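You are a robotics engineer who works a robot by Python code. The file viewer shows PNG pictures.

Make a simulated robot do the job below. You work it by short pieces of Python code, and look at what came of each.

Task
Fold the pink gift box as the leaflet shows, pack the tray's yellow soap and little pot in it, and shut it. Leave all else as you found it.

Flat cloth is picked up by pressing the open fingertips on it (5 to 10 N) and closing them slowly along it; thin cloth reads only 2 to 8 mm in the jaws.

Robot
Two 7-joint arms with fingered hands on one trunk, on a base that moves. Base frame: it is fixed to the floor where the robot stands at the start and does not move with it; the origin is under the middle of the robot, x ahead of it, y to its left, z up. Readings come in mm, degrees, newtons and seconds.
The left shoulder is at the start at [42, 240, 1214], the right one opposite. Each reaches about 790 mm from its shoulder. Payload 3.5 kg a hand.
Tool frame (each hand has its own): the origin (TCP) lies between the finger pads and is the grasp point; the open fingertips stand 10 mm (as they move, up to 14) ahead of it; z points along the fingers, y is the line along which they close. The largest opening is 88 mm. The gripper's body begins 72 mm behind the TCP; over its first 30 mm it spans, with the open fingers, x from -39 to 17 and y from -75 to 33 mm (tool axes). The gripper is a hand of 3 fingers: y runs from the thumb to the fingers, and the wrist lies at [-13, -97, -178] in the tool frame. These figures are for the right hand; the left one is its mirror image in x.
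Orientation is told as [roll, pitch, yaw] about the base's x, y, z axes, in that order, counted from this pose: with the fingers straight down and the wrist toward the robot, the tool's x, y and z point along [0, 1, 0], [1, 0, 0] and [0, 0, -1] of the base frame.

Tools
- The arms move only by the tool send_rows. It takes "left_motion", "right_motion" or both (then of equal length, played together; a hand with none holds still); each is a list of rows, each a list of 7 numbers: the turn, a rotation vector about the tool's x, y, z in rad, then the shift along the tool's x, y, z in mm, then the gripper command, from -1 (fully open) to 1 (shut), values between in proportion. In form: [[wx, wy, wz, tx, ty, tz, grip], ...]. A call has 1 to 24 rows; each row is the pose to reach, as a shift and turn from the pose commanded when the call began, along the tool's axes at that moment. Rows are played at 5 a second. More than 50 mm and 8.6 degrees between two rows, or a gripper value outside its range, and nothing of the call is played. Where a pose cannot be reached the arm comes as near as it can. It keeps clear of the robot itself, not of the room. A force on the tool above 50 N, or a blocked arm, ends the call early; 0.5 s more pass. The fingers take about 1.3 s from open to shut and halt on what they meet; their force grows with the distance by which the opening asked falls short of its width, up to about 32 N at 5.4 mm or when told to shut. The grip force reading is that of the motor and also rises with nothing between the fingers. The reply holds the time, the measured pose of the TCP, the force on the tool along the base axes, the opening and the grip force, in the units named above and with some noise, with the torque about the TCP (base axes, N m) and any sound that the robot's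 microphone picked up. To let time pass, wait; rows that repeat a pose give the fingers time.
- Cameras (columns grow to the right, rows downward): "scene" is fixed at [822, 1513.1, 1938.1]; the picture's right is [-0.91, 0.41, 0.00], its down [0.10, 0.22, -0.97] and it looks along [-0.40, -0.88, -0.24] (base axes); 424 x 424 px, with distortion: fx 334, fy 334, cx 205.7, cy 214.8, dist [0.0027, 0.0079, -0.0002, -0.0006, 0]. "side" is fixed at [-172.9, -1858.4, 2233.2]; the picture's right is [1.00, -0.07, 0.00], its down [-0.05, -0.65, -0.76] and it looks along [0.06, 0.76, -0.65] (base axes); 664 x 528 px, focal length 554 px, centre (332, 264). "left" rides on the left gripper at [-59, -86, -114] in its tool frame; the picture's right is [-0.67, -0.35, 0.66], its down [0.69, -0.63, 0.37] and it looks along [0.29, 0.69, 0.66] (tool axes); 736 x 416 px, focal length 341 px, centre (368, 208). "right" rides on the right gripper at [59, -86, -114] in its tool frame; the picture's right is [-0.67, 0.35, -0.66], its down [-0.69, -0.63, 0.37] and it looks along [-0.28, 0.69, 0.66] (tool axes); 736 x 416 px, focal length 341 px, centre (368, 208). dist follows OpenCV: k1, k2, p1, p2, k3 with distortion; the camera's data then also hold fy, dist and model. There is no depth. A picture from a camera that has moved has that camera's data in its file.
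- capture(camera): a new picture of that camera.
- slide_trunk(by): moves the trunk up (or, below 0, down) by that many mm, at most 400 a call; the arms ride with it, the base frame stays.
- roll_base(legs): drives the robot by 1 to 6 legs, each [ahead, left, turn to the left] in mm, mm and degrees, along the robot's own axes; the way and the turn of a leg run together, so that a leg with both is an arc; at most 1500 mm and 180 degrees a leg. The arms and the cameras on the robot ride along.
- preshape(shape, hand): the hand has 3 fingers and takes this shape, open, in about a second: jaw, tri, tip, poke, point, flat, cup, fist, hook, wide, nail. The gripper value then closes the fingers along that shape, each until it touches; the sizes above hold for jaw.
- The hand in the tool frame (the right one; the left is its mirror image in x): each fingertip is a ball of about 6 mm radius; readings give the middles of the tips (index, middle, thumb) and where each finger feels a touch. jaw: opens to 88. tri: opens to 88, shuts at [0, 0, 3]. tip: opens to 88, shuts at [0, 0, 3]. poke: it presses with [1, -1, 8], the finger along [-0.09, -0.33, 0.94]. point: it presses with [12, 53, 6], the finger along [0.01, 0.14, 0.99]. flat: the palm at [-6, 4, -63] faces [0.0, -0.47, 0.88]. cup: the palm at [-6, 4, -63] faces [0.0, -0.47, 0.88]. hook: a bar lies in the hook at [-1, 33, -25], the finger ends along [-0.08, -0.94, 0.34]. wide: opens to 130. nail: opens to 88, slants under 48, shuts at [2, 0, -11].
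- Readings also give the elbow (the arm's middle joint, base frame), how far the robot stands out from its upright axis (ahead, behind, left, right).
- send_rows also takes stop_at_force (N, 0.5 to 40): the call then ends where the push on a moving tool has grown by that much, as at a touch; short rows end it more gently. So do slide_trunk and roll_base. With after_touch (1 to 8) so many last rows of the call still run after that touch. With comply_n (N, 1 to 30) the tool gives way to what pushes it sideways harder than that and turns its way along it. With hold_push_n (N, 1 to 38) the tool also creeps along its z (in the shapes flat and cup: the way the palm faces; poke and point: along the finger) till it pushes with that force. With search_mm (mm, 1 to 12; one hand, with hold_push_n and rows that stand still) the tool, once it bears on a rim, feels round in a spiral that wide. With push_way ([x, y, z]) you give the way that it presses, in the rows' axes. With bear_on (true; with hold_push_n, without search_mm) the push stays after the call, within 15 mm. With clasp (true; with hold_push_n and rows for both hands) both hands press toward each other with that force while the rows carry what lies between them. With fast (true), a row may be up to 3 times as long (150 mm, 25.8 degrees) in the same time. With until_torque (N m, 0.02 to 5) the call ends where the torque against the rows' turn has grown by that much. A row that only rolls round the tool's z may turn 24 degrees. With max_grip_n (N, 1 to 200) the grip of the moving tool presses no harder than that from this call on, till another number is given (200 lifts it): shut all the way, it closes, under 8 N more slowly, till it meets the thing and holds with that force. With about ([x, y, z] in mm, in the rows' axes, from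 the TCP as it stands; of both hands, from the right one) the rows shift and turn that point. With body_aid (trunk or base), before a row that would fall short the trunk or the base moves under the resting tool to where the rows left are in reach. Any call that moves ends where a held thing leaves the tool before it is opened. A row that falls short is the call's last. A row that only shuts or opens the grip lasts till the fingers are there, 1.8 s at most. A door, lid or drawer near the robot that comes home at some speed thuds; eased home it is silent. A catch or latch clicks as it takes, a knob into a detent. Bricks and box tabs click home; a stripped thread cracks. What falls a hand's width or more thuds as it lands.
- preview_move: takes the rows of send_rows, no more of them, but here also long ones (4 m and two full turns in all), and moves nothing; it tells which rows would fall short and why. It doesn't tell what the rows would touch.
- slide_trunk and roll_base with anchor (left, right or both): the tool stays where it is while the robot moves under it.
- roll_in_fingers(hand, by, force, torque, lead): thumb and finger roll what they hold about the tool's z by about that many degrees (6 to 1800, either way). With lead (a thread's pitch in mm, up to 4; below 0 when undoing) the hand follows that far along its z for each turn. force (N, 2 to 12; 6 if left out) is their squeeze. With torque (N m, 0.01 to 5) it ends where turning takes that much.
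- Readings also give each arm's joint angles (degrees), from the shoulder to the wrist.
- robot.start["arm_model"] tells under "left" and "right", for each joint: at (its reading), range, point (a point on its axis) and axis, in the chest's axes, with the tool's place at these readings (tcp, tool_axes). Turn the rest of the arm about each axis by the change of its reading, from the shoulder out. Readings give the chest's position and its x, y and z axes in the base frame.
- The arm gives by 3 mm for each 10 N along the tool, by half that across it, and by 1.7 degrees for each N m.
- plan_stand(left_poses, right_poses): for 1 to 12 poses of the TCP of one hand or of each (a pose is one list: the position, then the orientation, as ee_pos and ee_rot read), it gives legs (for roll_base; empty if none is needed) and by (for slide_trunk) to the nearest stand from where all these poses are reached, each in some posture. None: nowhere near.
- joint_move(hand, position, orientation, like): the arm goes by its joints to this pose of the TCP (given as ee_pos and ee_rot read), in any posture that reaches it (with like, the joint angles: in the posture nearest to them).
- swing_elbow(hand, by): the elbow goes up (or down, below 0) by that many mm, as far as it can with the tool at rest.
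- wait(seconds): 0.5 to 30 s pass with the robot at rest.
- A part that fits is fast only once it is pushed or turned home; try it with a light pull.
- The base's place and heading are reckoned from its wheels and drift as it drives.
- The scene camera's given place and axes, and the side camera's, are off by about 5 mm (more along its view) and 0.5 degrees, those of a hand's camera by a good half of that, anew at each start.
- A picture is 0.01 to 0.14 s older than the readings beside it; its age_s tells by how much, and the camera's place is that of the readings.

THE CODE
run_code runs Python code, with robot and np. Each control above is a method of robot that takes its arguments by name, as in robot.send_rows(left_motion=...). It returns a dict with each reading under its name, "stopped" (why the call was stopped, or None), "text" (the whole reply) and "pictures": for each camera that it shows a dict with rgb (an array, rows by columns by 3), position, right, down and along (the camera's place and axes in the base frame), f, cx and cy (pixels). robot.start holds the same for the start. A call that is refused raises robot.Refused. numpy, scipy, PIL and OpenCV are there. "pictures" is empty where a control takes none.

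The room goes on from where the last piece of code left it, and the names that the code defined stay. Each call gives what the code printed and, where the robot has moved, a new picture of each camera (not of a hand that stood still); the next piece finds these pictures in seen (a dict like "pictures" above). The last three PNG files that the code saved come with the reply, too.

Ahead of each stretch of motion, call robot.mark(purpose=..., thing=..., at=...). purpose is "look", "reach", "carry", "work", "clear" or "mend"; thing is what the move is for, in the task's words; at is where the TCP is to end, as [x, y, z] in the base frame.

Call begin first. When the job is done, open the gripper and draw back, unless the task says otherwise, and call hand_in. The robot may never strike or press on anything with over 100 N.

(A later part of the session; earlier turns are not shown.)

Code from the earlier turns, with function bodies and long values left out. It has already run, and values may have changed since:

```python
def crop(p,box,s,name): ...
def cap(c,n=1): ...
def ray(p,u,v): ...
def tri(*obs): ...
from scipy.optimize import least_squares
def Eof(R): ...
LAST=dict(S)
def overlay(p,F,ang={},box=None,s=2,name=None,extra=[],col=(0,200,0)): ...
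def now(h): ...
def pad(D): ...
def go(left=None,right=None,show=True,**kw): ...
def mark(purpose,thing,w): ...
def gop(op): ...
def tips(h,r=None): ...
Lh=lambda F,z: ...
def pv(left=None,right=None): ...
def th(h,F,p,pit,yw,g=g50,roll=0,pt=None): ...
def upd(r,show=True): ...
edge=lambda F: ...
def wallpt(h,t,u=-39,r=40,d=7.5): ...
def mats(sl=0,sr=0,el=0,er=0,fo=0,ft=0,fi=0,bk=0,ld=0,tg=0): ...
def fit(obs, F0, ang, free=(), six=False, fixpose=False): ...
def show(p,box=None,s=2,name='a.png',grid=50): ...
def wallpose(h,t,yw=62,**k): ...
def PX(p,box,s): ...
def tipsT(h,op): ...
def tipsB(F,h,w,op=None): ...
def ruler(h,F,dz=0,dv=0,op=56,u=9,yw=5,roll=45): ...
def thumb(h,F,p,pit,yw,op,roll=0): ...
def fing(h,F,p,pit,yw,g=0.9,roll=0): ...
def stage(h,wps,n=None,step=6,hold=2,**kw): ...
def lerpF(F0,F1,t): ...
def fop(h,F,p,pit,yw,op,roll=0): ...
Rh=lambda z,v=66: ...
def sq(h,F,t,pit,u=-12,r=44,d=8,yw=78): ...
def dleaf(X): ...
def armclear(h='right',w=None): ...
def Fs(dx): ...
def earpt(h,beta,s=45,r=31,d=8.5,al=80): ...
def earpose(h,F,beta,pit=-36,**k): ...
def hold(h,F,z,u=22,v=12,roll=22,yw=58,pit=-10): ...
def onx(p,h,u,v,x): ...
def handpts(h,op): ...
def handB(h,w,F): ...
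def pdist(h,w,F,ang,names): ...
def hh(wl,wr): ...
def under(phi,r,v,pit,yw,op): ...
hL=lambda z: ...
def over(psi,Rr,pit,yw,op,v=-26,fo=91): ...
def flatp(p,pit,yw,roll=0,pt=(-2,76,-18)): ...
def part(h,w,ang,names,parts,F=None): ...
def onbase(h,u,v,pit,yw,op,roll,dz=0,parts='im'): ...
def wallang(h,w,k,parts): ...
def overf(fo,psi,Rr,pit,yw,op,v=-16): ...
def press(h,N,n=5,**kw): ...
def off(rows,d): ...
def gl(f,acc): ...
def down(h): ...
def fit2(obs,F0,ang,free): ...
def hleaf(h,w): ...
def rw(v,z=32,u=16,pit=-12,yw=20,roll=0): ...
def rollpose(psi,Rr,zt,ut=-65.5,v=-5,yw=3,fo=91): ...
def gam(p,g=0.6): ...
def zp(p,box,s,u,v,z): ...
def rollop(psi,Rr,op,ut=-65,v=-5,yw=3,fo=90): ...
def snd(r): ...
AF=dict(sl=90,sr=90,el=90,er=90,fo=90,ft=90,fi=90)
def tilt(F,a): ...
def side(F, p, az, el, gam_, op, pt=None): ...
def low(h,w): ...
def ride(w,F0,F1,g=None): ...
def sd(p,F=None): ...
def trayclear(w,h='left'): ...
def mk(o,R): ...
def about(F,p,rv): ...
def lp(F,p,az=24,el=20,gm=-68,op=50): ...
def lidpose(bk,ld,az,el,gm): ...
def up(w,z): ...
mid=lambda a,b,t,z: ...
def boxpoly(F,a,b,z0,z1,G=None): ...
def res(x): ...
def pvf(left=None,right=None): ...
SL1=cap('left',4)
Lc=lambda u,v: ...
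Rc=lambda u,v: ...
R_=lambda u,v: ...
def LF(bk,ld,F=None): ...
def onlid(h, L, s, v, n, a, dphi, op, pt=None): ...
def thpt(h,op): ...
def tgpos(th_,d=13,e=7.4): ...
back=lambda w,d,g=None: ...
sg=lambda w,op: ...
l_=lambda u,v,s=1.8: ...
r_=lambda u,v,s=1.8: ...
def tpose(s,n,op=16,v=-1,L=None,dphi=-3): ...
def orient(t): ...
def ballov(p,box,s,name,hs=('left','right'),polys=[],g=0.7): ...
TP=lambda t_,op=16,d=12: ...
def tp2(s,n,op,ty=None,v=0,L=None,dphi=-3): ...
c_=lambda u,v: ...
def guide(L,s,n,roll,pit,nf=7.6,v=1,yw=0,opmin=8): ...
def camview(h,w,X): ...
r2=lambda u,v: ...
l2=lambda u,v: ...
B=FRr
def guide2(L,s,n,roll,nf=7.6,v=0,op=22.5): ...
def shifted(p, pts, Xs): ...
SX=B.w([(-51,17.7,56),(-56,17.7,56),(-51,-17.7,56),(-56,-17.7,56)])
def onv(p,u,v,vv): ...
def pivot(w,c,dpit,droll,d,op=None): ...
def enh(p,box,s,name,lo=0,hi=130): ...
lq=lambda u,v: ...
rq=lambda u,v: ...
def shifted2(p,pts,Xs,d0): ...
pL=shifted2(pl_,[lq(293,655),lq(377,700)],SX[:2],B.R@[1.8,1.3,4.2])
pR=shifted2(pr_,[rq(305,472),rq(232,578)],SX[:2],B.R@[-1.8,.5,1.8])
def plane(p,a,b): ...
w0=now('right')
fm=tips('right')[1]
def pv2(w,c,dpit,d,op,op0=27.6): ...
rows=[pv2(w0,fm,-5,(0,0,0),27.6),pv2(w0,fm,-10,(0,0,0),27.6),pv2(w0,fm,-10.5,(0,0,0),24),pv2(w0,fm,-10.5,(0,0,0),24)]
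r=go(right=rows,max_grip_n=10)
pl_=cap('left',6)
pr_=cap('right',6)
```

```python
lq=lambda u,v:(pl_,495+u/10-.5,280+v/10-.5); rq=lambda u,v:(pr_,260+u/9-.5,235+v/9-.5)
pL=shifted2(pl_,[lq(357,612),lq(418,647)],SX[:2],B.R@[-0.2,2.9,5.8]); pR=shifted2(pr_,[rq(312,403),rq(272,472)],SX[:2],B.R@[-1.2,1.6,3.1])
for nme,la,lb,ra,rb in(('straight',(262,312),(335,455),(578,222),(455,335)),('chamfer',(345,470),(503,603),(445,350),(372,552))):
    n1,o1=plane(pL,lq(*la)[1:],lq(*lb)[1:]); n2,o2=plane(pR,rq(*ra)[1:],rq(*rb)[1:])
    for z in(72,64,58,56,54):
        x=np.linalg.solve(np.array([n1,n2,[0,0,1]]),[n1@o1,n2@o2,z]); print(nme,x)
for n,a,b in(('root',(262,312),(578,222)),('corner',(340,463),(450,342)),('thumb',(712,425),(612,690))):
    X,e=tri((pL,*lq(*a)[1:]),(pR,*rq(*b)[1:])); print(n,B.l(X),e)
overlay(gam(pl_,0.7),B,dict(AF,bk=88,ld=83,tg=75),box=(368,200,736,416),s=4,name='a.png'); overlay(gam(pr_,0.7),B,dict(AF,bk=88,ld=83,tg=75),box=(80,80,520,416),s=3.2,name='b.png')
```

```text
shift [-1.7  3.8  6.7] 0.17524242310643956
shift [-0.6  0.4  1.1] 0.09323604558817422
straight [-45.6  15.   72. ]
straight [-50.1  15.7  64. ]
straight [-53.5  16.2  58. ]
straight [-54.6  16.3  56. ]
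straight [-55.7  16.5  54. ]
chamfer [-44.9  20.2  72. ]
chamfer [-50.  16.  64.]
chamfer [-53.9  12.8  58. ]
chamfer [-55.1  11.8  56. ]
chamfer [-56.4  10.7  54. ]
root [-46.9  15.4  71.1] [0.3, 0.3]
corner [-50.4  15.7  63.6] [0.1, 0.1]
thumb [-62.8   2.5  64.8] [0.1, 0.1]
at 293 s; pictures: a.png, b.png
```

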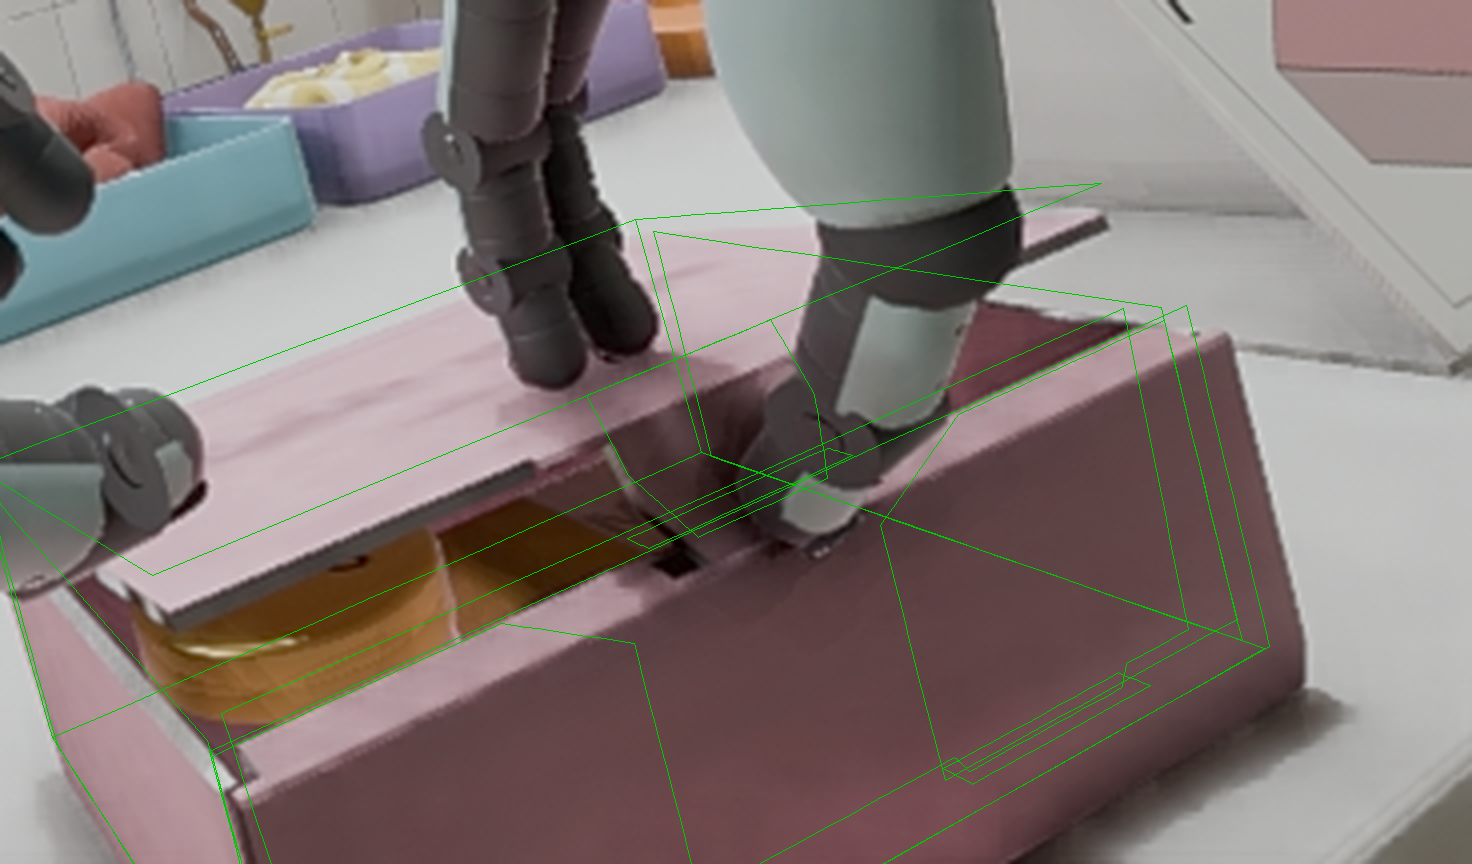

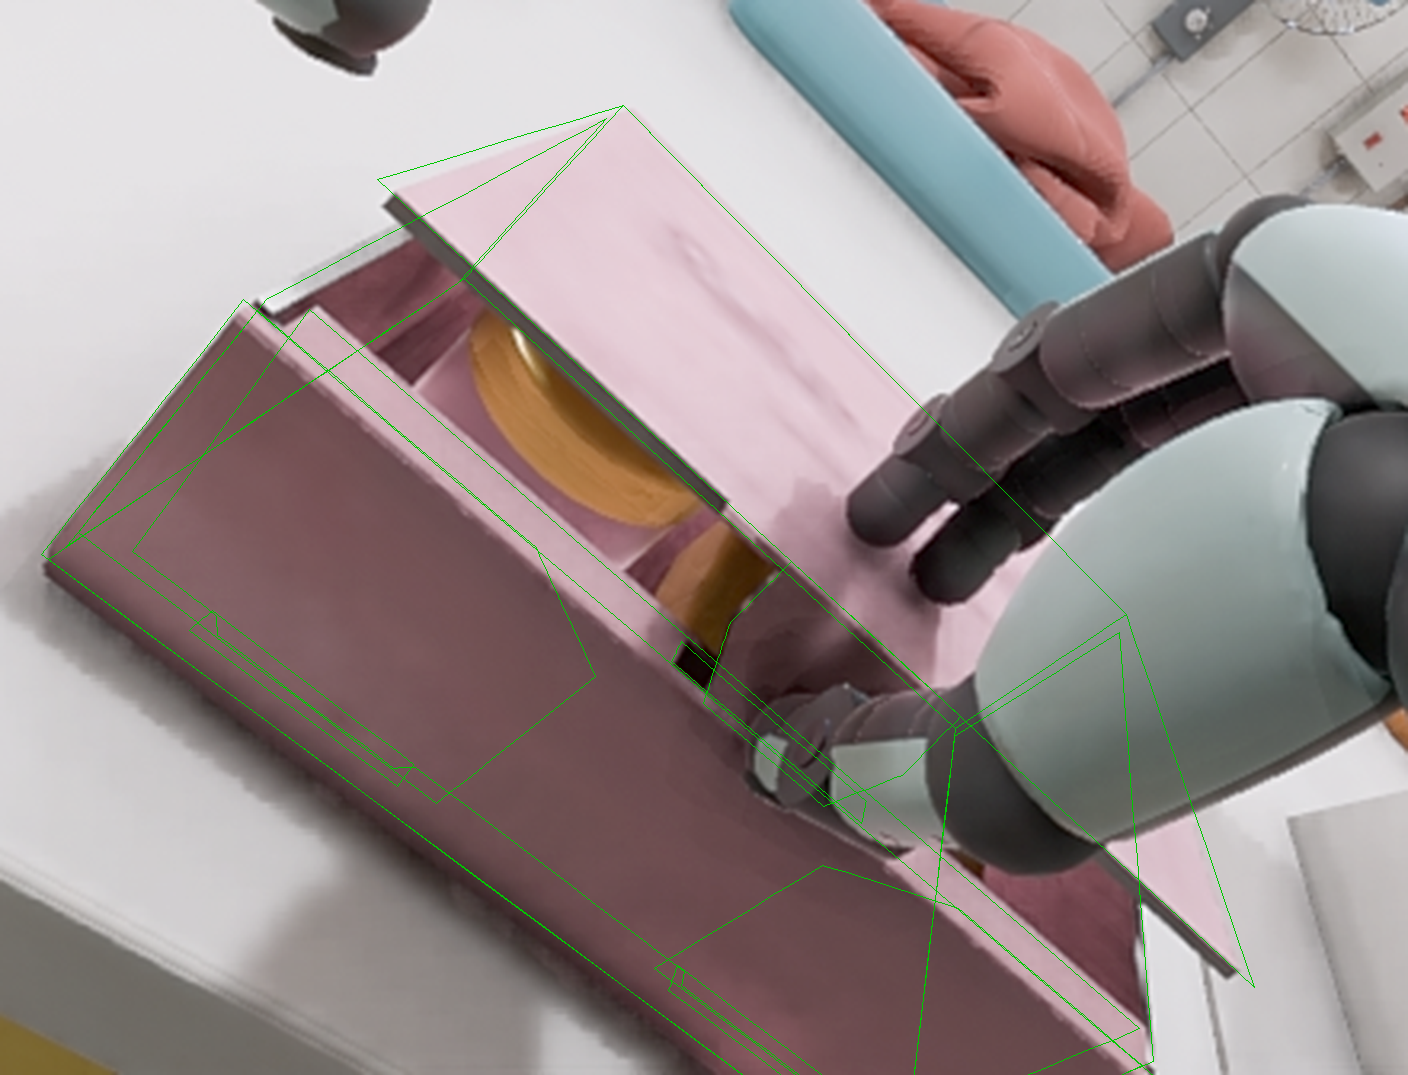

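```python
w0=now('right')
rows=[(w0[0]+[0,0,0.8],w0[1],gop(20)),(w0[0]+[0,0,1.5],w0[1],gop(20)),(w0[0]+[0,0,1.5],w0[1],gop(20))]
r=go(right=rows,max_grip_n=10)
print(r['right_fingertips'],B.l(tips('right')),r['right_grip_force'],r.get('right_mean force'))
pl_=cap('left',6); pr_=cap('right',6)
enh(pl_,(495,280,615,370),10,'a.png',0,170); enh(pr_,(260,235,380,345),9,'b.png',0,190)
```

```text
left tcpB [-61.6  88.3 115.4] F [-0.6  0.3 -0.2] op 21.1 touch None
right tcpB [-41.5   0.8  72.2] F [-0.4 -0.3  3. ] op 16.6 touch [[8.3, 13.7, 10.5], None, [-0.6, -8.9, 6.0]]
clock: 294.8
[[5.2, 14.5, 3.8], [-9.3, 15.7, 2.8], [0.2, -11.6, 2.0]] [[-26.7   6.4  74. ]
 [-25.5  -8.1  75. ]
 [-51.6   0.8  66.2]] 1.1 None
at 295 s; pictures: scene, right, side, a.png, b.png
```

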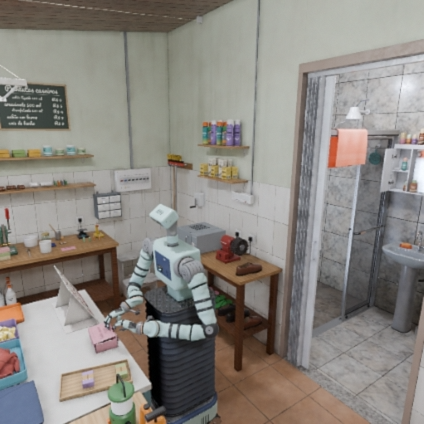

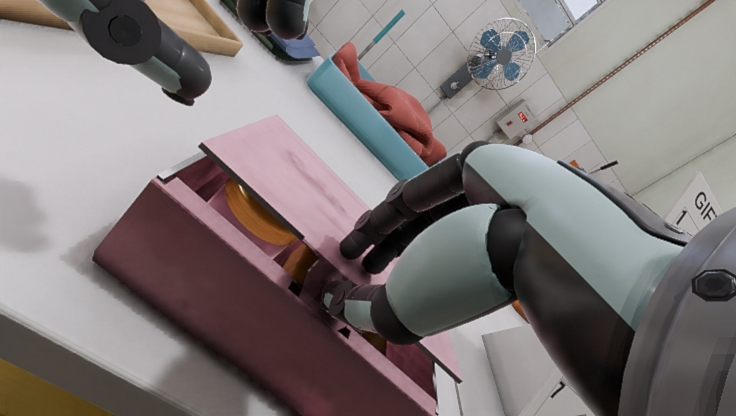

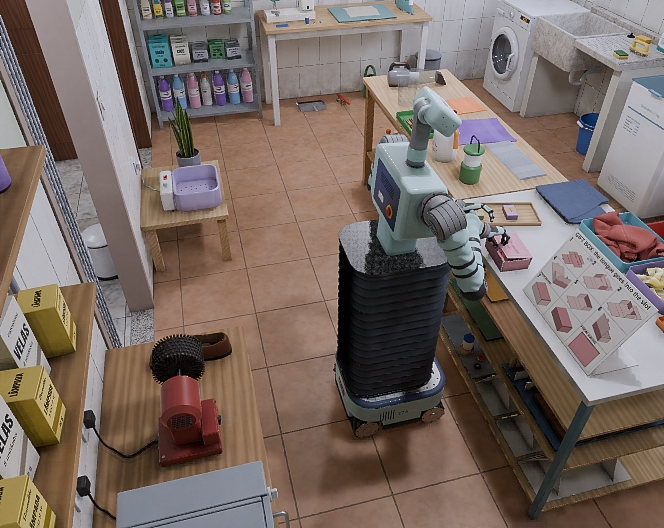

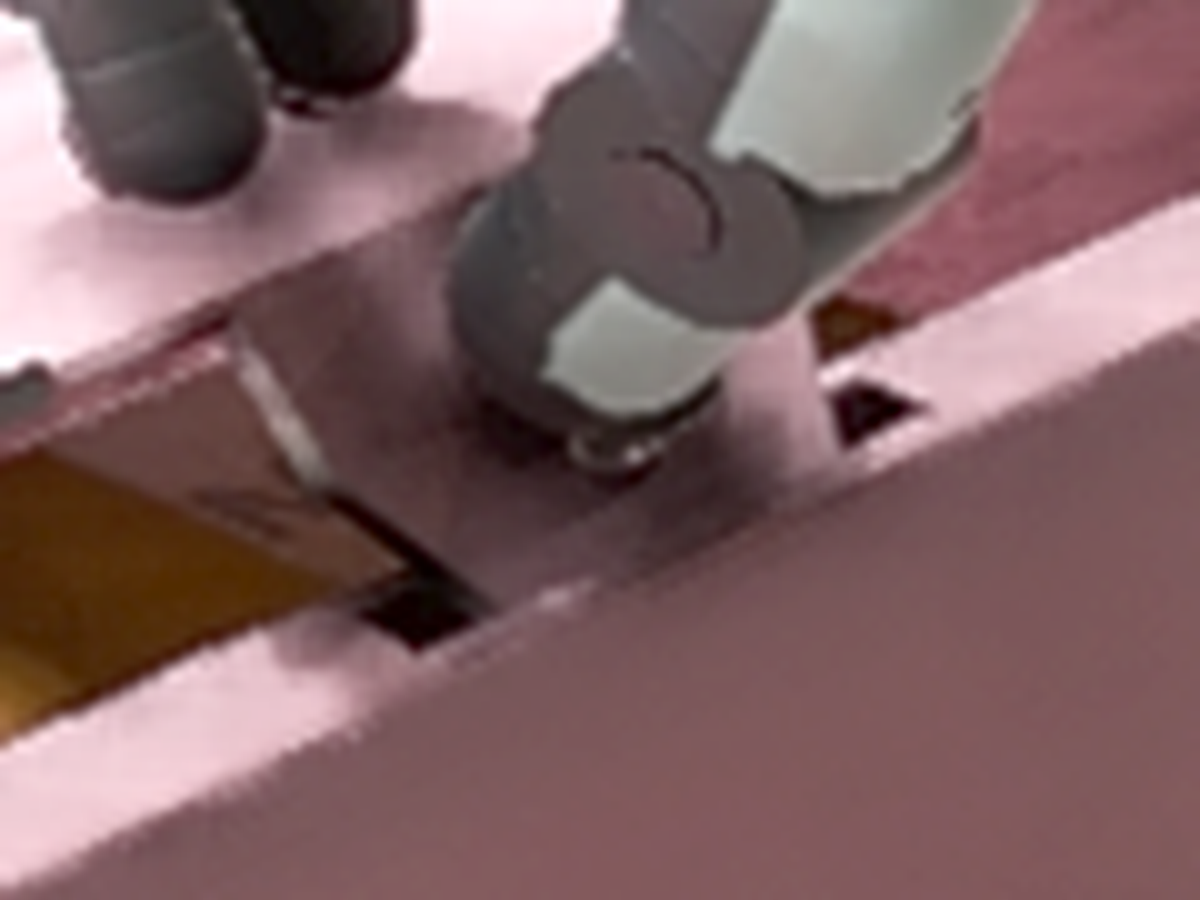

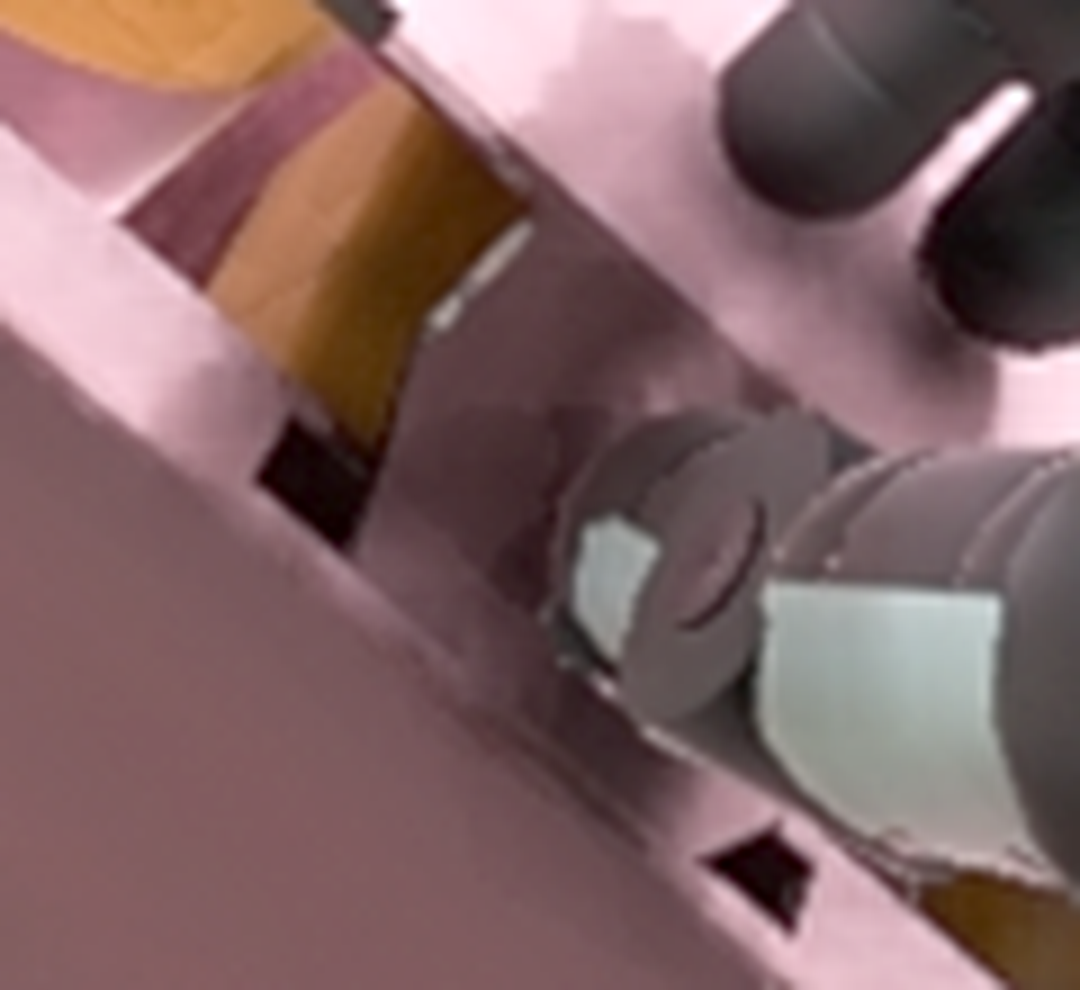

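```python
w0=now('right')
mark('mend','tongue of the lid',up(w0,4))
r=go(right=[up(w0,2),up(w0,4)])
print(r['right_fingertips'],B.l(tips('right')),r['right_grip_force'])
pl_=cap('left',6); pr_=cap('right',6)
enh(pl_,(495,280,615,370),10,'a.png',0,170); enh(pr_,(260,235,380,345),9,'b.png',0,190)
```

```text
left tcpB [-61.6  88.3 115.6] F [-0.3  0.7  1. ] op 21.1 touch None
right tcpB [-41.7  -0.1  77.1] F [-0.2 -0.8  0.2] op 20.2 touch [None, [-13.2, 13.5, 8.4], None]
clock: 295.7
[[4.8, 14.8, 3.0], [-9.3, 15.7, 2.8], [0.2, -15.6, 2.4]] [[-26.9   5.1  79.7]
 [-25.7  -9.   79.9]
 [-55.4  -0.1  69.3]] 0.1
at 296 s; pictures: scene, right, side, a.png, b.png
```

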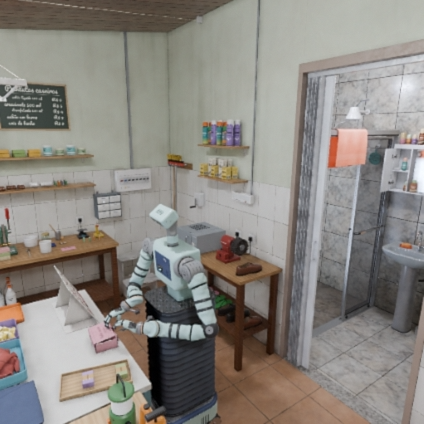

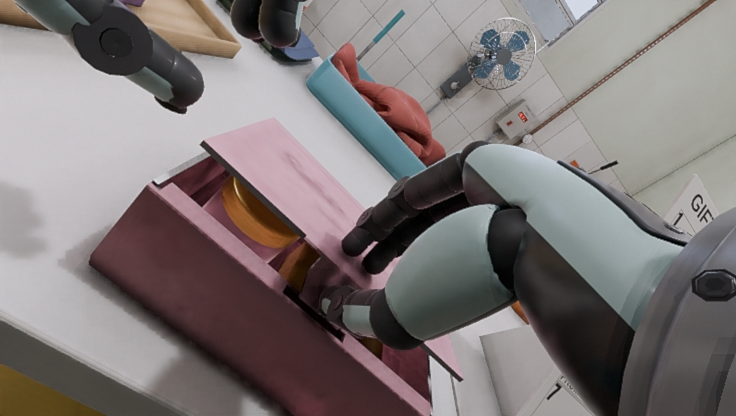

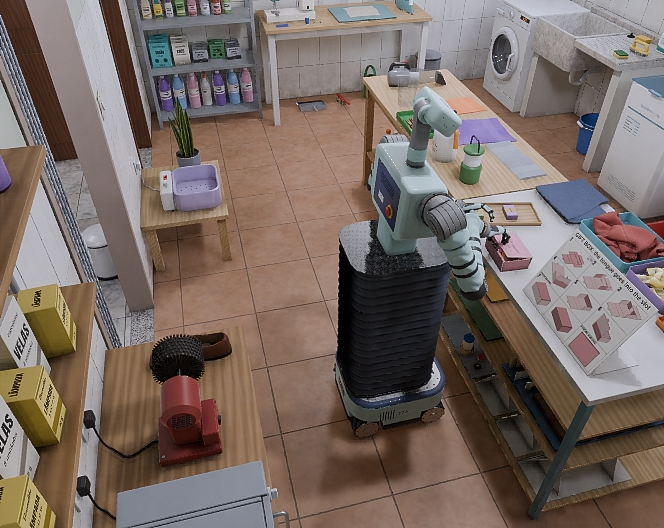

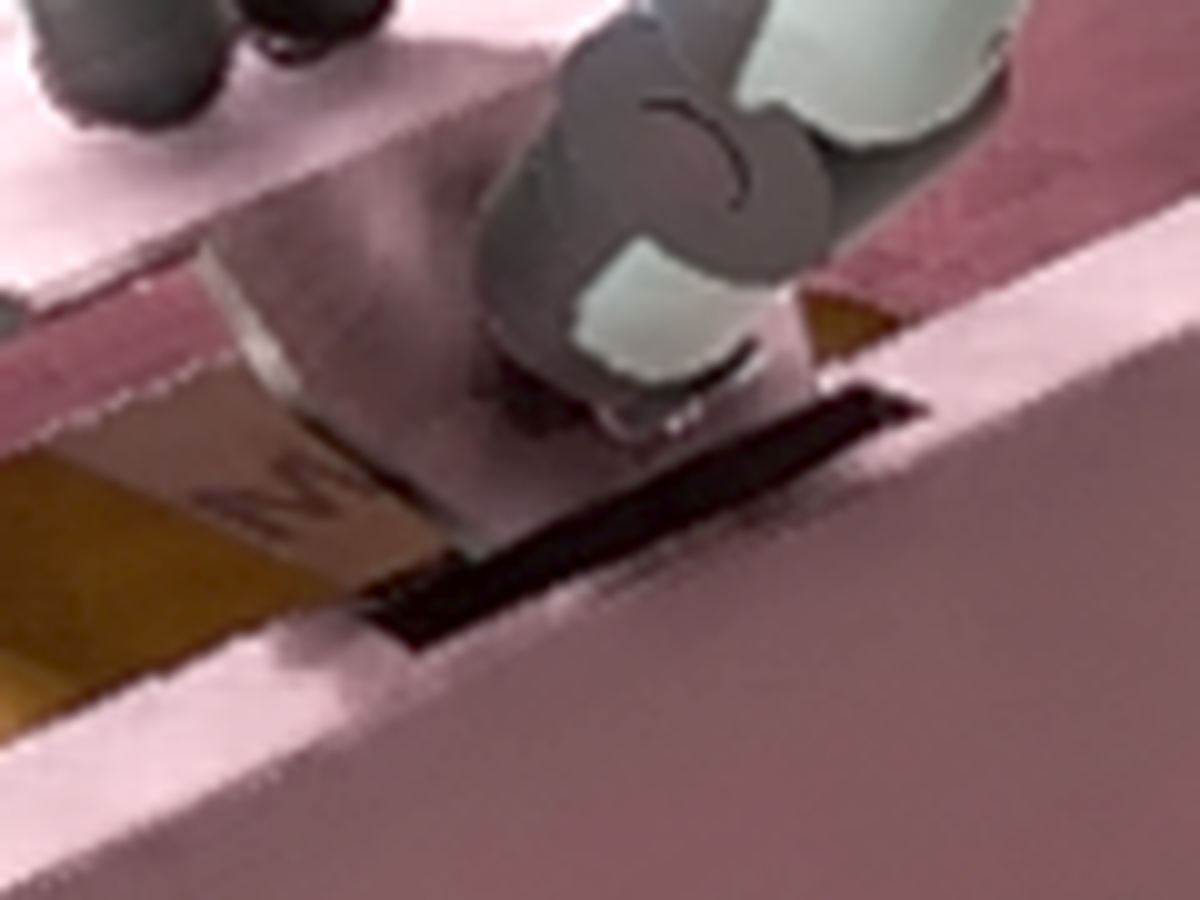

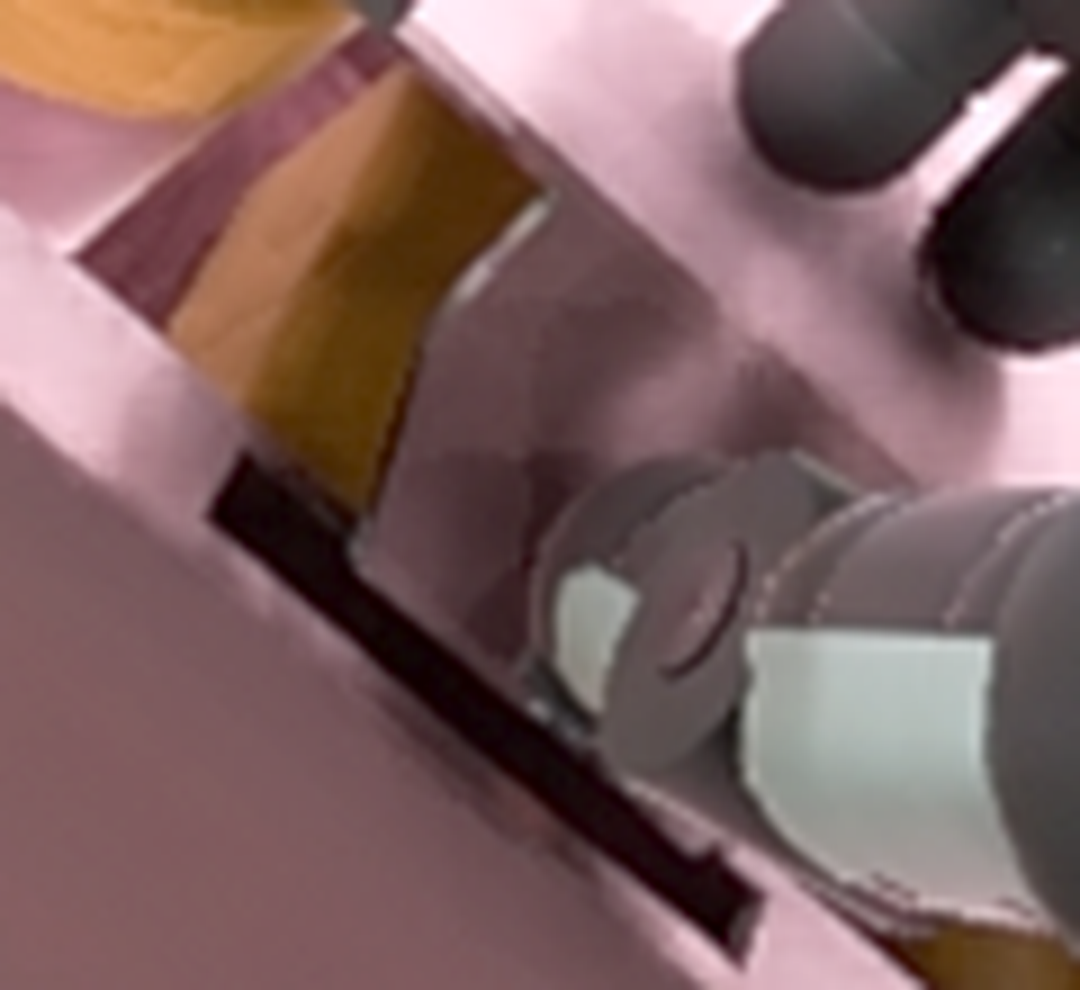

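```python
def meas(Ls,Rs,pts):
    pL=shifted2(pl_,[lq(*x) for x in Ls],SX[:len(Ls)],B.R@[0,2.5,5.5]); pR=shifted2(pr_,[rq(*x) for x in Rs],SX[:len(Rs)],B.R@[-1.2,1,2])
    for n,a,b in pts:
        X,e=tri((pL,*lq(*a)[1:]),(pR,*rq(*b)[1:])); print(n,B.l(X),e)
meas([(357,612),(418,650),(862,385),(928,410)],[(245,452),(205,517),(770,897),(745,965)],[('tipL',(482,562),(360,572)),('tipR',(818,395),(695,860)),('root',(208,243),(553,205)),('corner',(302,405),(437,320))])
```

```text
shift [-0.7  2.7  3.8] 0.23978355347472302
shift [-0.  -0.6  0.5] 0.2857973233782687
tipL [-52.2   9.8  56.2] [0.2, 0.2]
tipR [-55.8 -10.9  59.2] [0.2, 0.2]
root [-45.2  16.2  74.7] [0.5, 0.5]
corner [-48.1  15.7  66.5] [0.3, 0.3]
at 296 s; pictures: none, as the robot has not moved
```

```python
w0=now('right')
r=go(right=[(w0[0]+B.R@[-1.9,0,-0.4],w0[1],w0[2])])
print(r['right_fingertips'],B.l(tips('right')),r['right_grip_force'])
pl_=cap('left',6); pr_=cap('right',6)
enh(pl_,(495,280,615,370),10,'a.png',0,170); enh(pr_,(260,235,380,345),9,'b.png',0,190)
```

```text
left tcpB [-61.5  88.3 115.5] F [ 0.5 -0.3 -0.3] op 21.1 touch None
right tcpB [-41.3  -0.4  77. ] F [0.3 0.8 1.4] op 19.2 touch [None, [-13.0, 14.3, 10.2], None]
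clock: 296.3 ; stopped in row 1 (right hand): the held thing left the tool; the commanded pose is now the measured one
[[4.8, 14.8, 3.0], [-9.5, 15.8, 3.8], [0.3, -17.6, 2.9]] [[-26.6   4.8  79.6]
 [-24.9  -9.5  78.9]
 [-56.7  -0.4  68.1]] 0.2
at 296 s; pictures: scene, side, a.png, b.png
```

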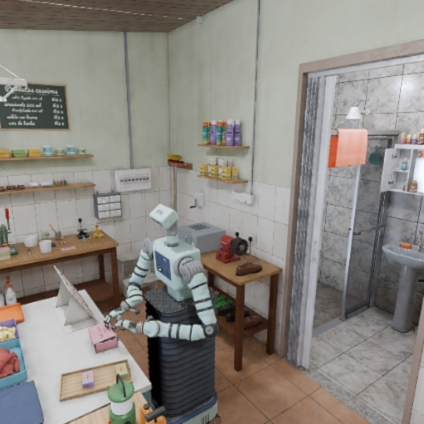

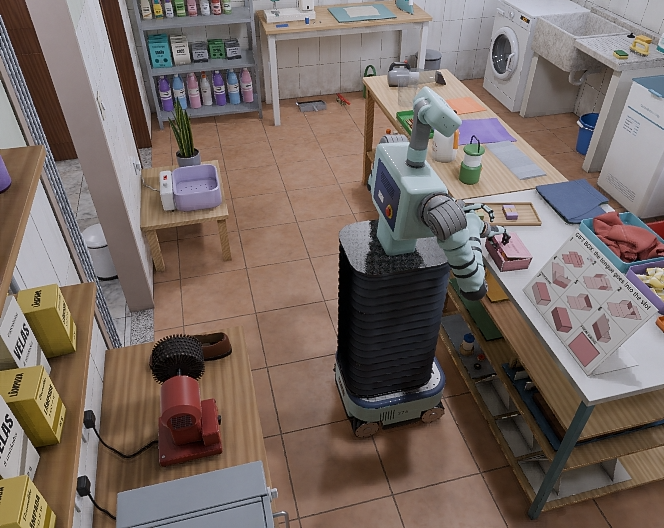

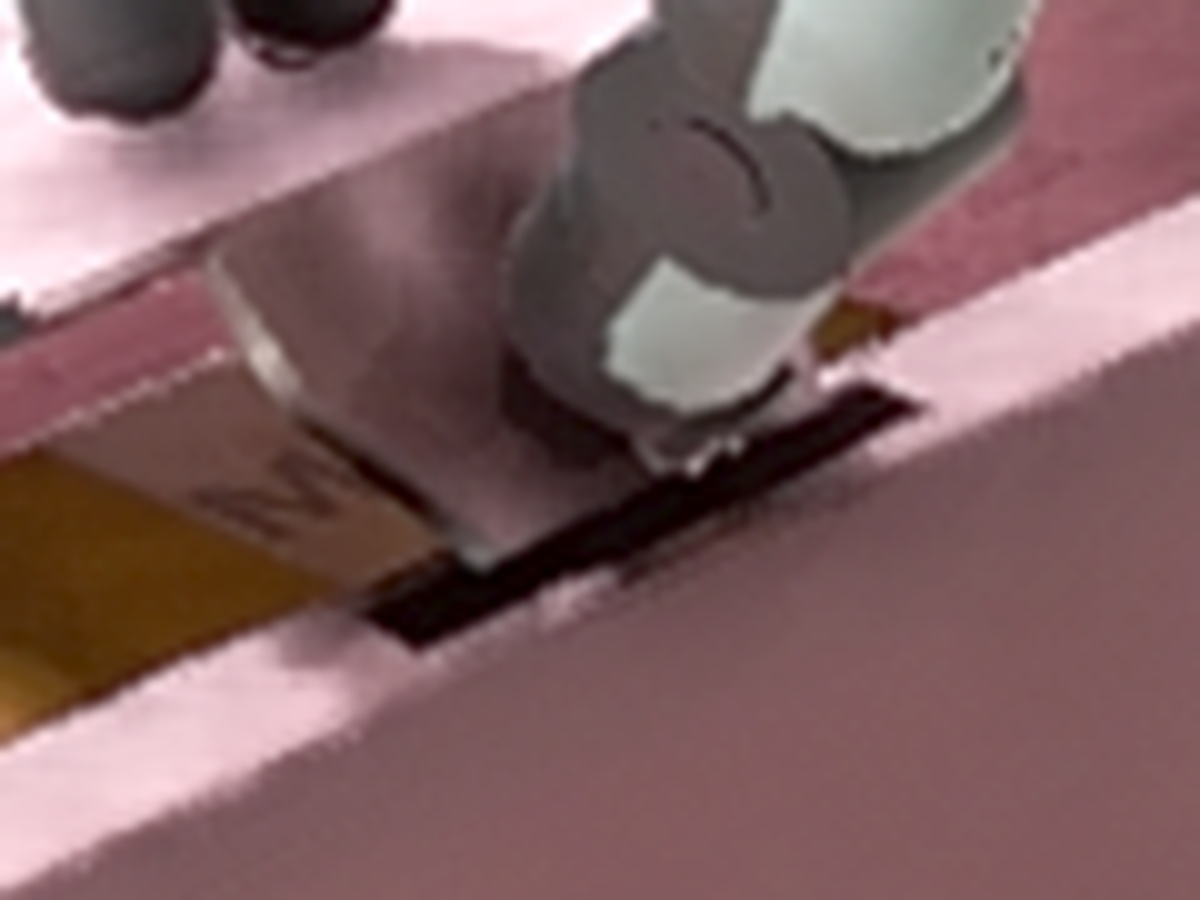

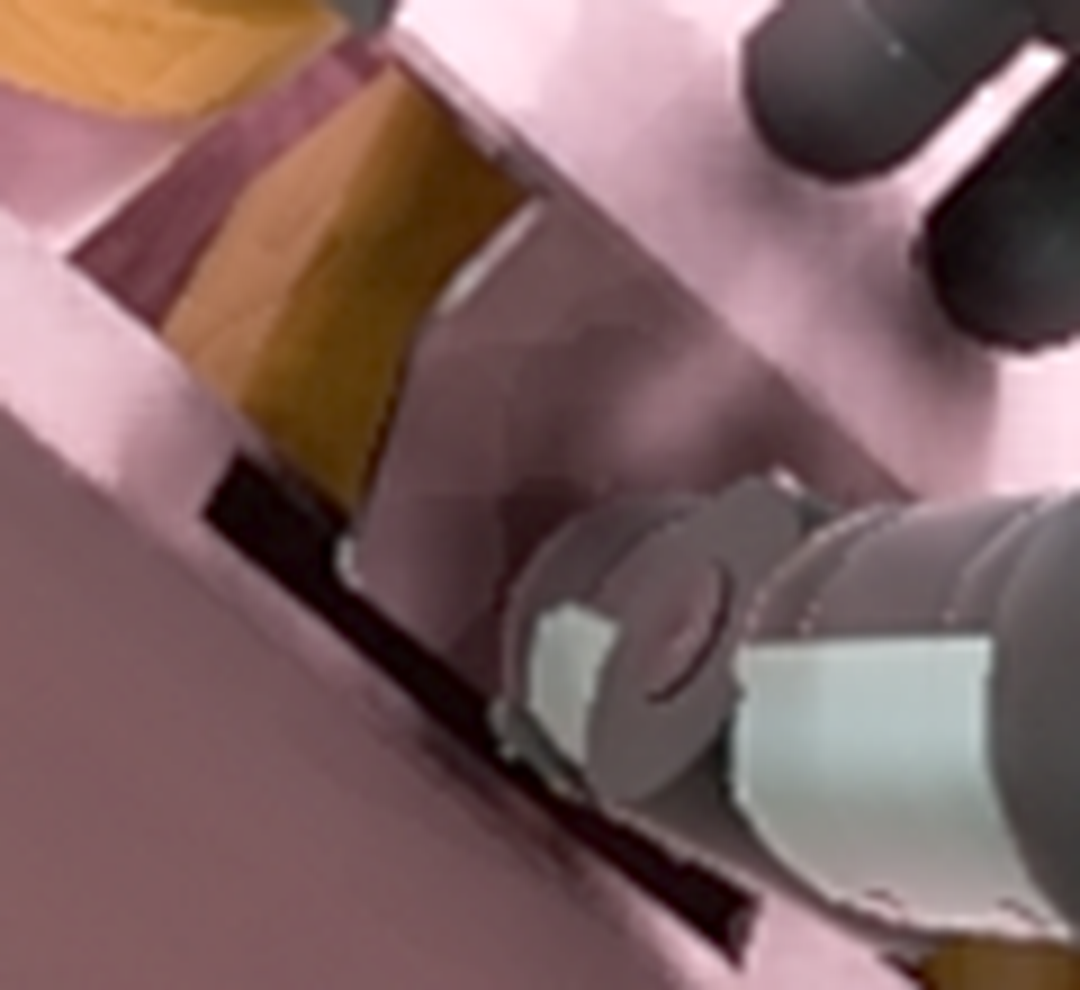

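```python
meas([(357,612),(418,650),(862,385),(925,408)],[(240,450),(200,517),(762,900),(742,968)],[('tipL',(487,571),(352,582)),('root',(213,250),(547,207)),('corner',(303,408),(430,325))])
w0=now('right')
r=go(right=[(w0[0]+B.R@[-1.7,0,0],w0[1],w0[2])])
print(r['right_fingertips'],B.l(tips('right')),r['right_grip_force'])
pl_=cap('left',6); pr_=cap('right',6)
enh(pl_,(495,280,615,370),10,'a.png',0,170); enh(pr_,(260,235,380,345),9,'b.png',0,190)
```

```text
shift [-1.  3.  4.] 0.26977732324817794
shift [-0.  -0.6  0.6] 0.20590893667531418
tipL [-51.9   9.4  55.4] [0.2, 0.2]
root [-45.   16.   74.2] [0.4, 0.4]
corner [-47.9  15.6  66.1] [0.3, 0.3]
left tcpB [-61.4  88.2 115.5] F [-0.5  0.5 -0.1] op 21.1 touch None
right tcpB [-41.7  -0.7  75.7] F [ 1.1 -0.5  1.6] op 19.3 touch [None, [-12.9, 14.8, 9.8], None]
clock: 297.0
[[4.8, 14.8, 3.0], [-9.5, 15.8, 3.8], [0.3, -17.6, 2.9]] [[-26.9   4.5  78.3]
 [-25.2  -9.8  77.6]
 [-57.1  -0.7  66.8]] 0.0
at 297 s; pictures: scene, side, a.png, b.png
```

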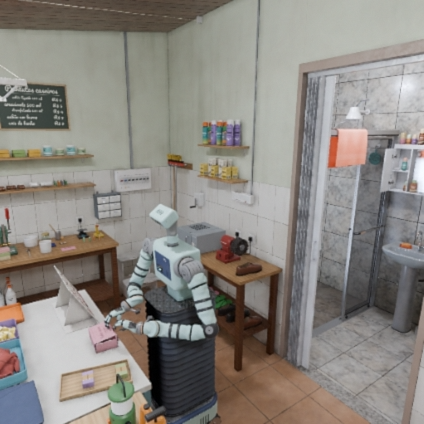

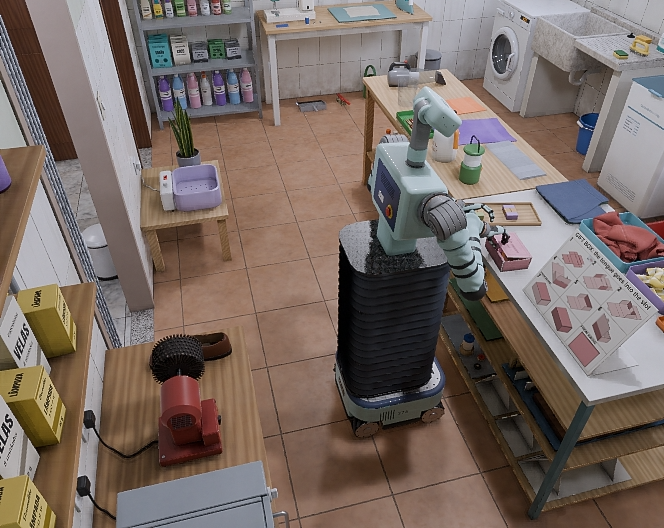

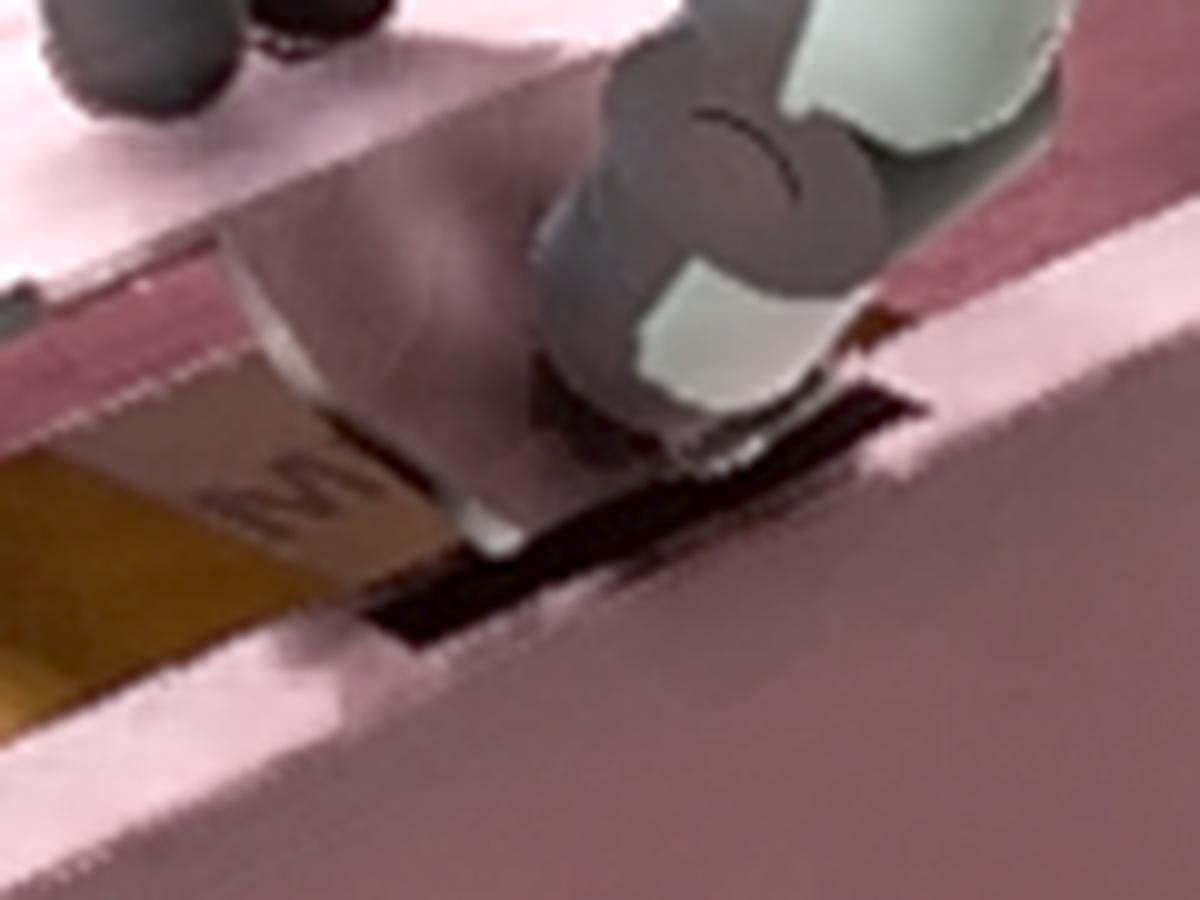

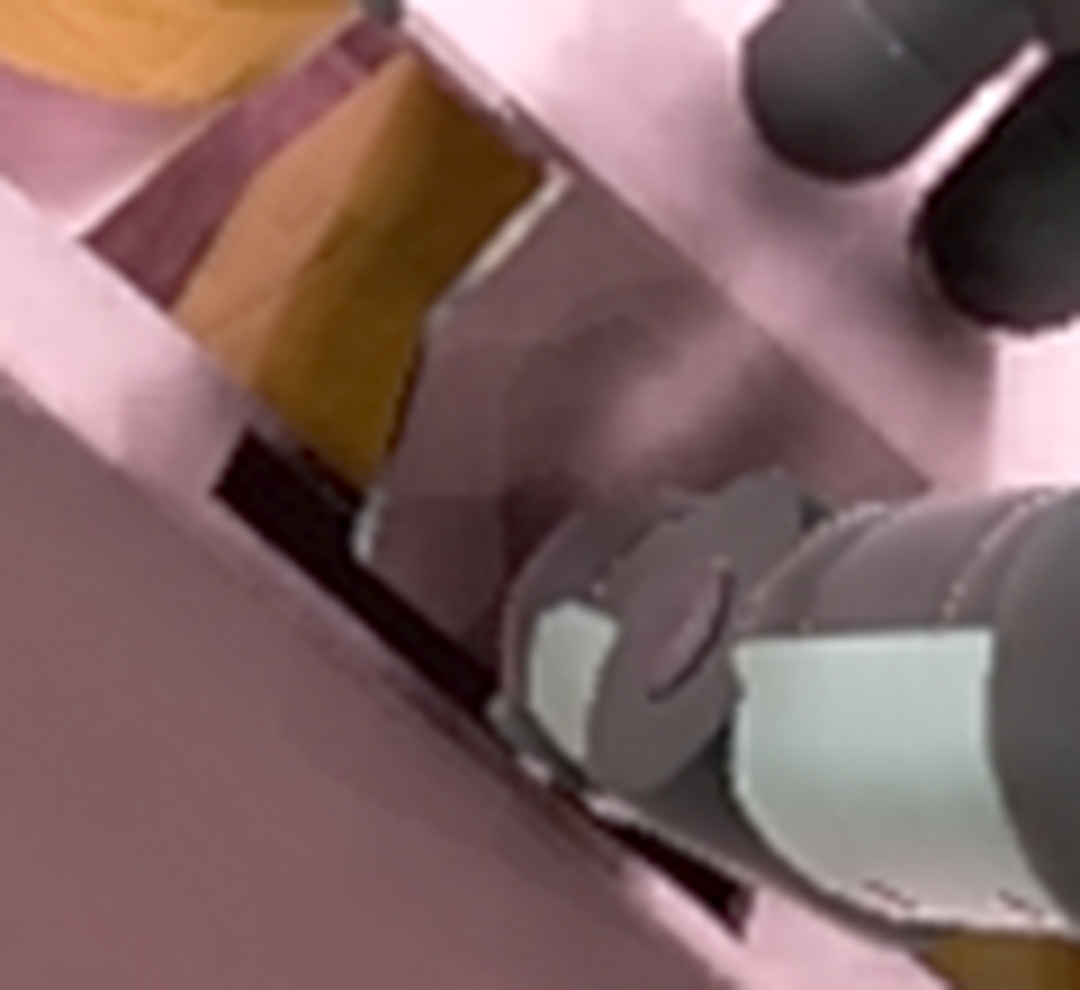

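```python
meas([(357,612),(418,650),(862,385),(928,410)],[(250,427),(210,492),(760,880),(745,940)],[('tipL',(520,548),(372,562)),('root',(232,238),(572,180)),('corner',(333,400),(442,315))])
```

```text
shift [-0.9  2.8  3.9] 0.23926866708228545
shift [ 0.8  0.  -0.4] 0.3939307875253206
tipL [-55.2   9.9  58.3] [0.2, 0.2]
root [-46.   15.8  75.5] [0.1, 0.1]
corner [-50.5  15.7  67.6] [0.5, 0.5]
at 297 s; pictures: none, as the robot has not moved
```

```python
w0=now('right'); ct=w0[0]+w0[1]@np.array(LAST['right_touch'][1])
rows=[pivot(w0,ct,1,0,(0.4,0,-2.5)),pivot(w0,ct,3,0,(0.4,0,-5.5))]
mark('work','tongue of the lid',rows[-1])
r=go(right=rows,stop_at_force=4)
print(r['right_fingertips'],B.l(tips('right')),r['right_grip_force'])
pl_=cap('left',6); pr_=cap('right',6)
enh(pl_,(495,280,615,370),10,'a.png',0,170); enh(pr_,(260,235,380,345),9,'b.png',0,190)
```

```text
left tcpB [-61.4  88.4 115.4] F [-0.8 -0.5 -0.7] op 21.1 touch None
right tcpB [-41.5   0.3  72.5] F [0.6 0.3 4.2] op 19.8 touch [None, [-11.5, 16.2, 10.3], None]
clock: 297.9
[[4.8, 14.8, 3.0], [-10.2, 17.7, 3.0], [0.3, -17.6, 2.9]] [[-26.7   5.5  74.4]
 [-23.4  -9.4  74.9]
 [-57.3   0.2  64.3]] 0.0
at 298 s; pictures: scene, right, side, a.png, b.png
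```

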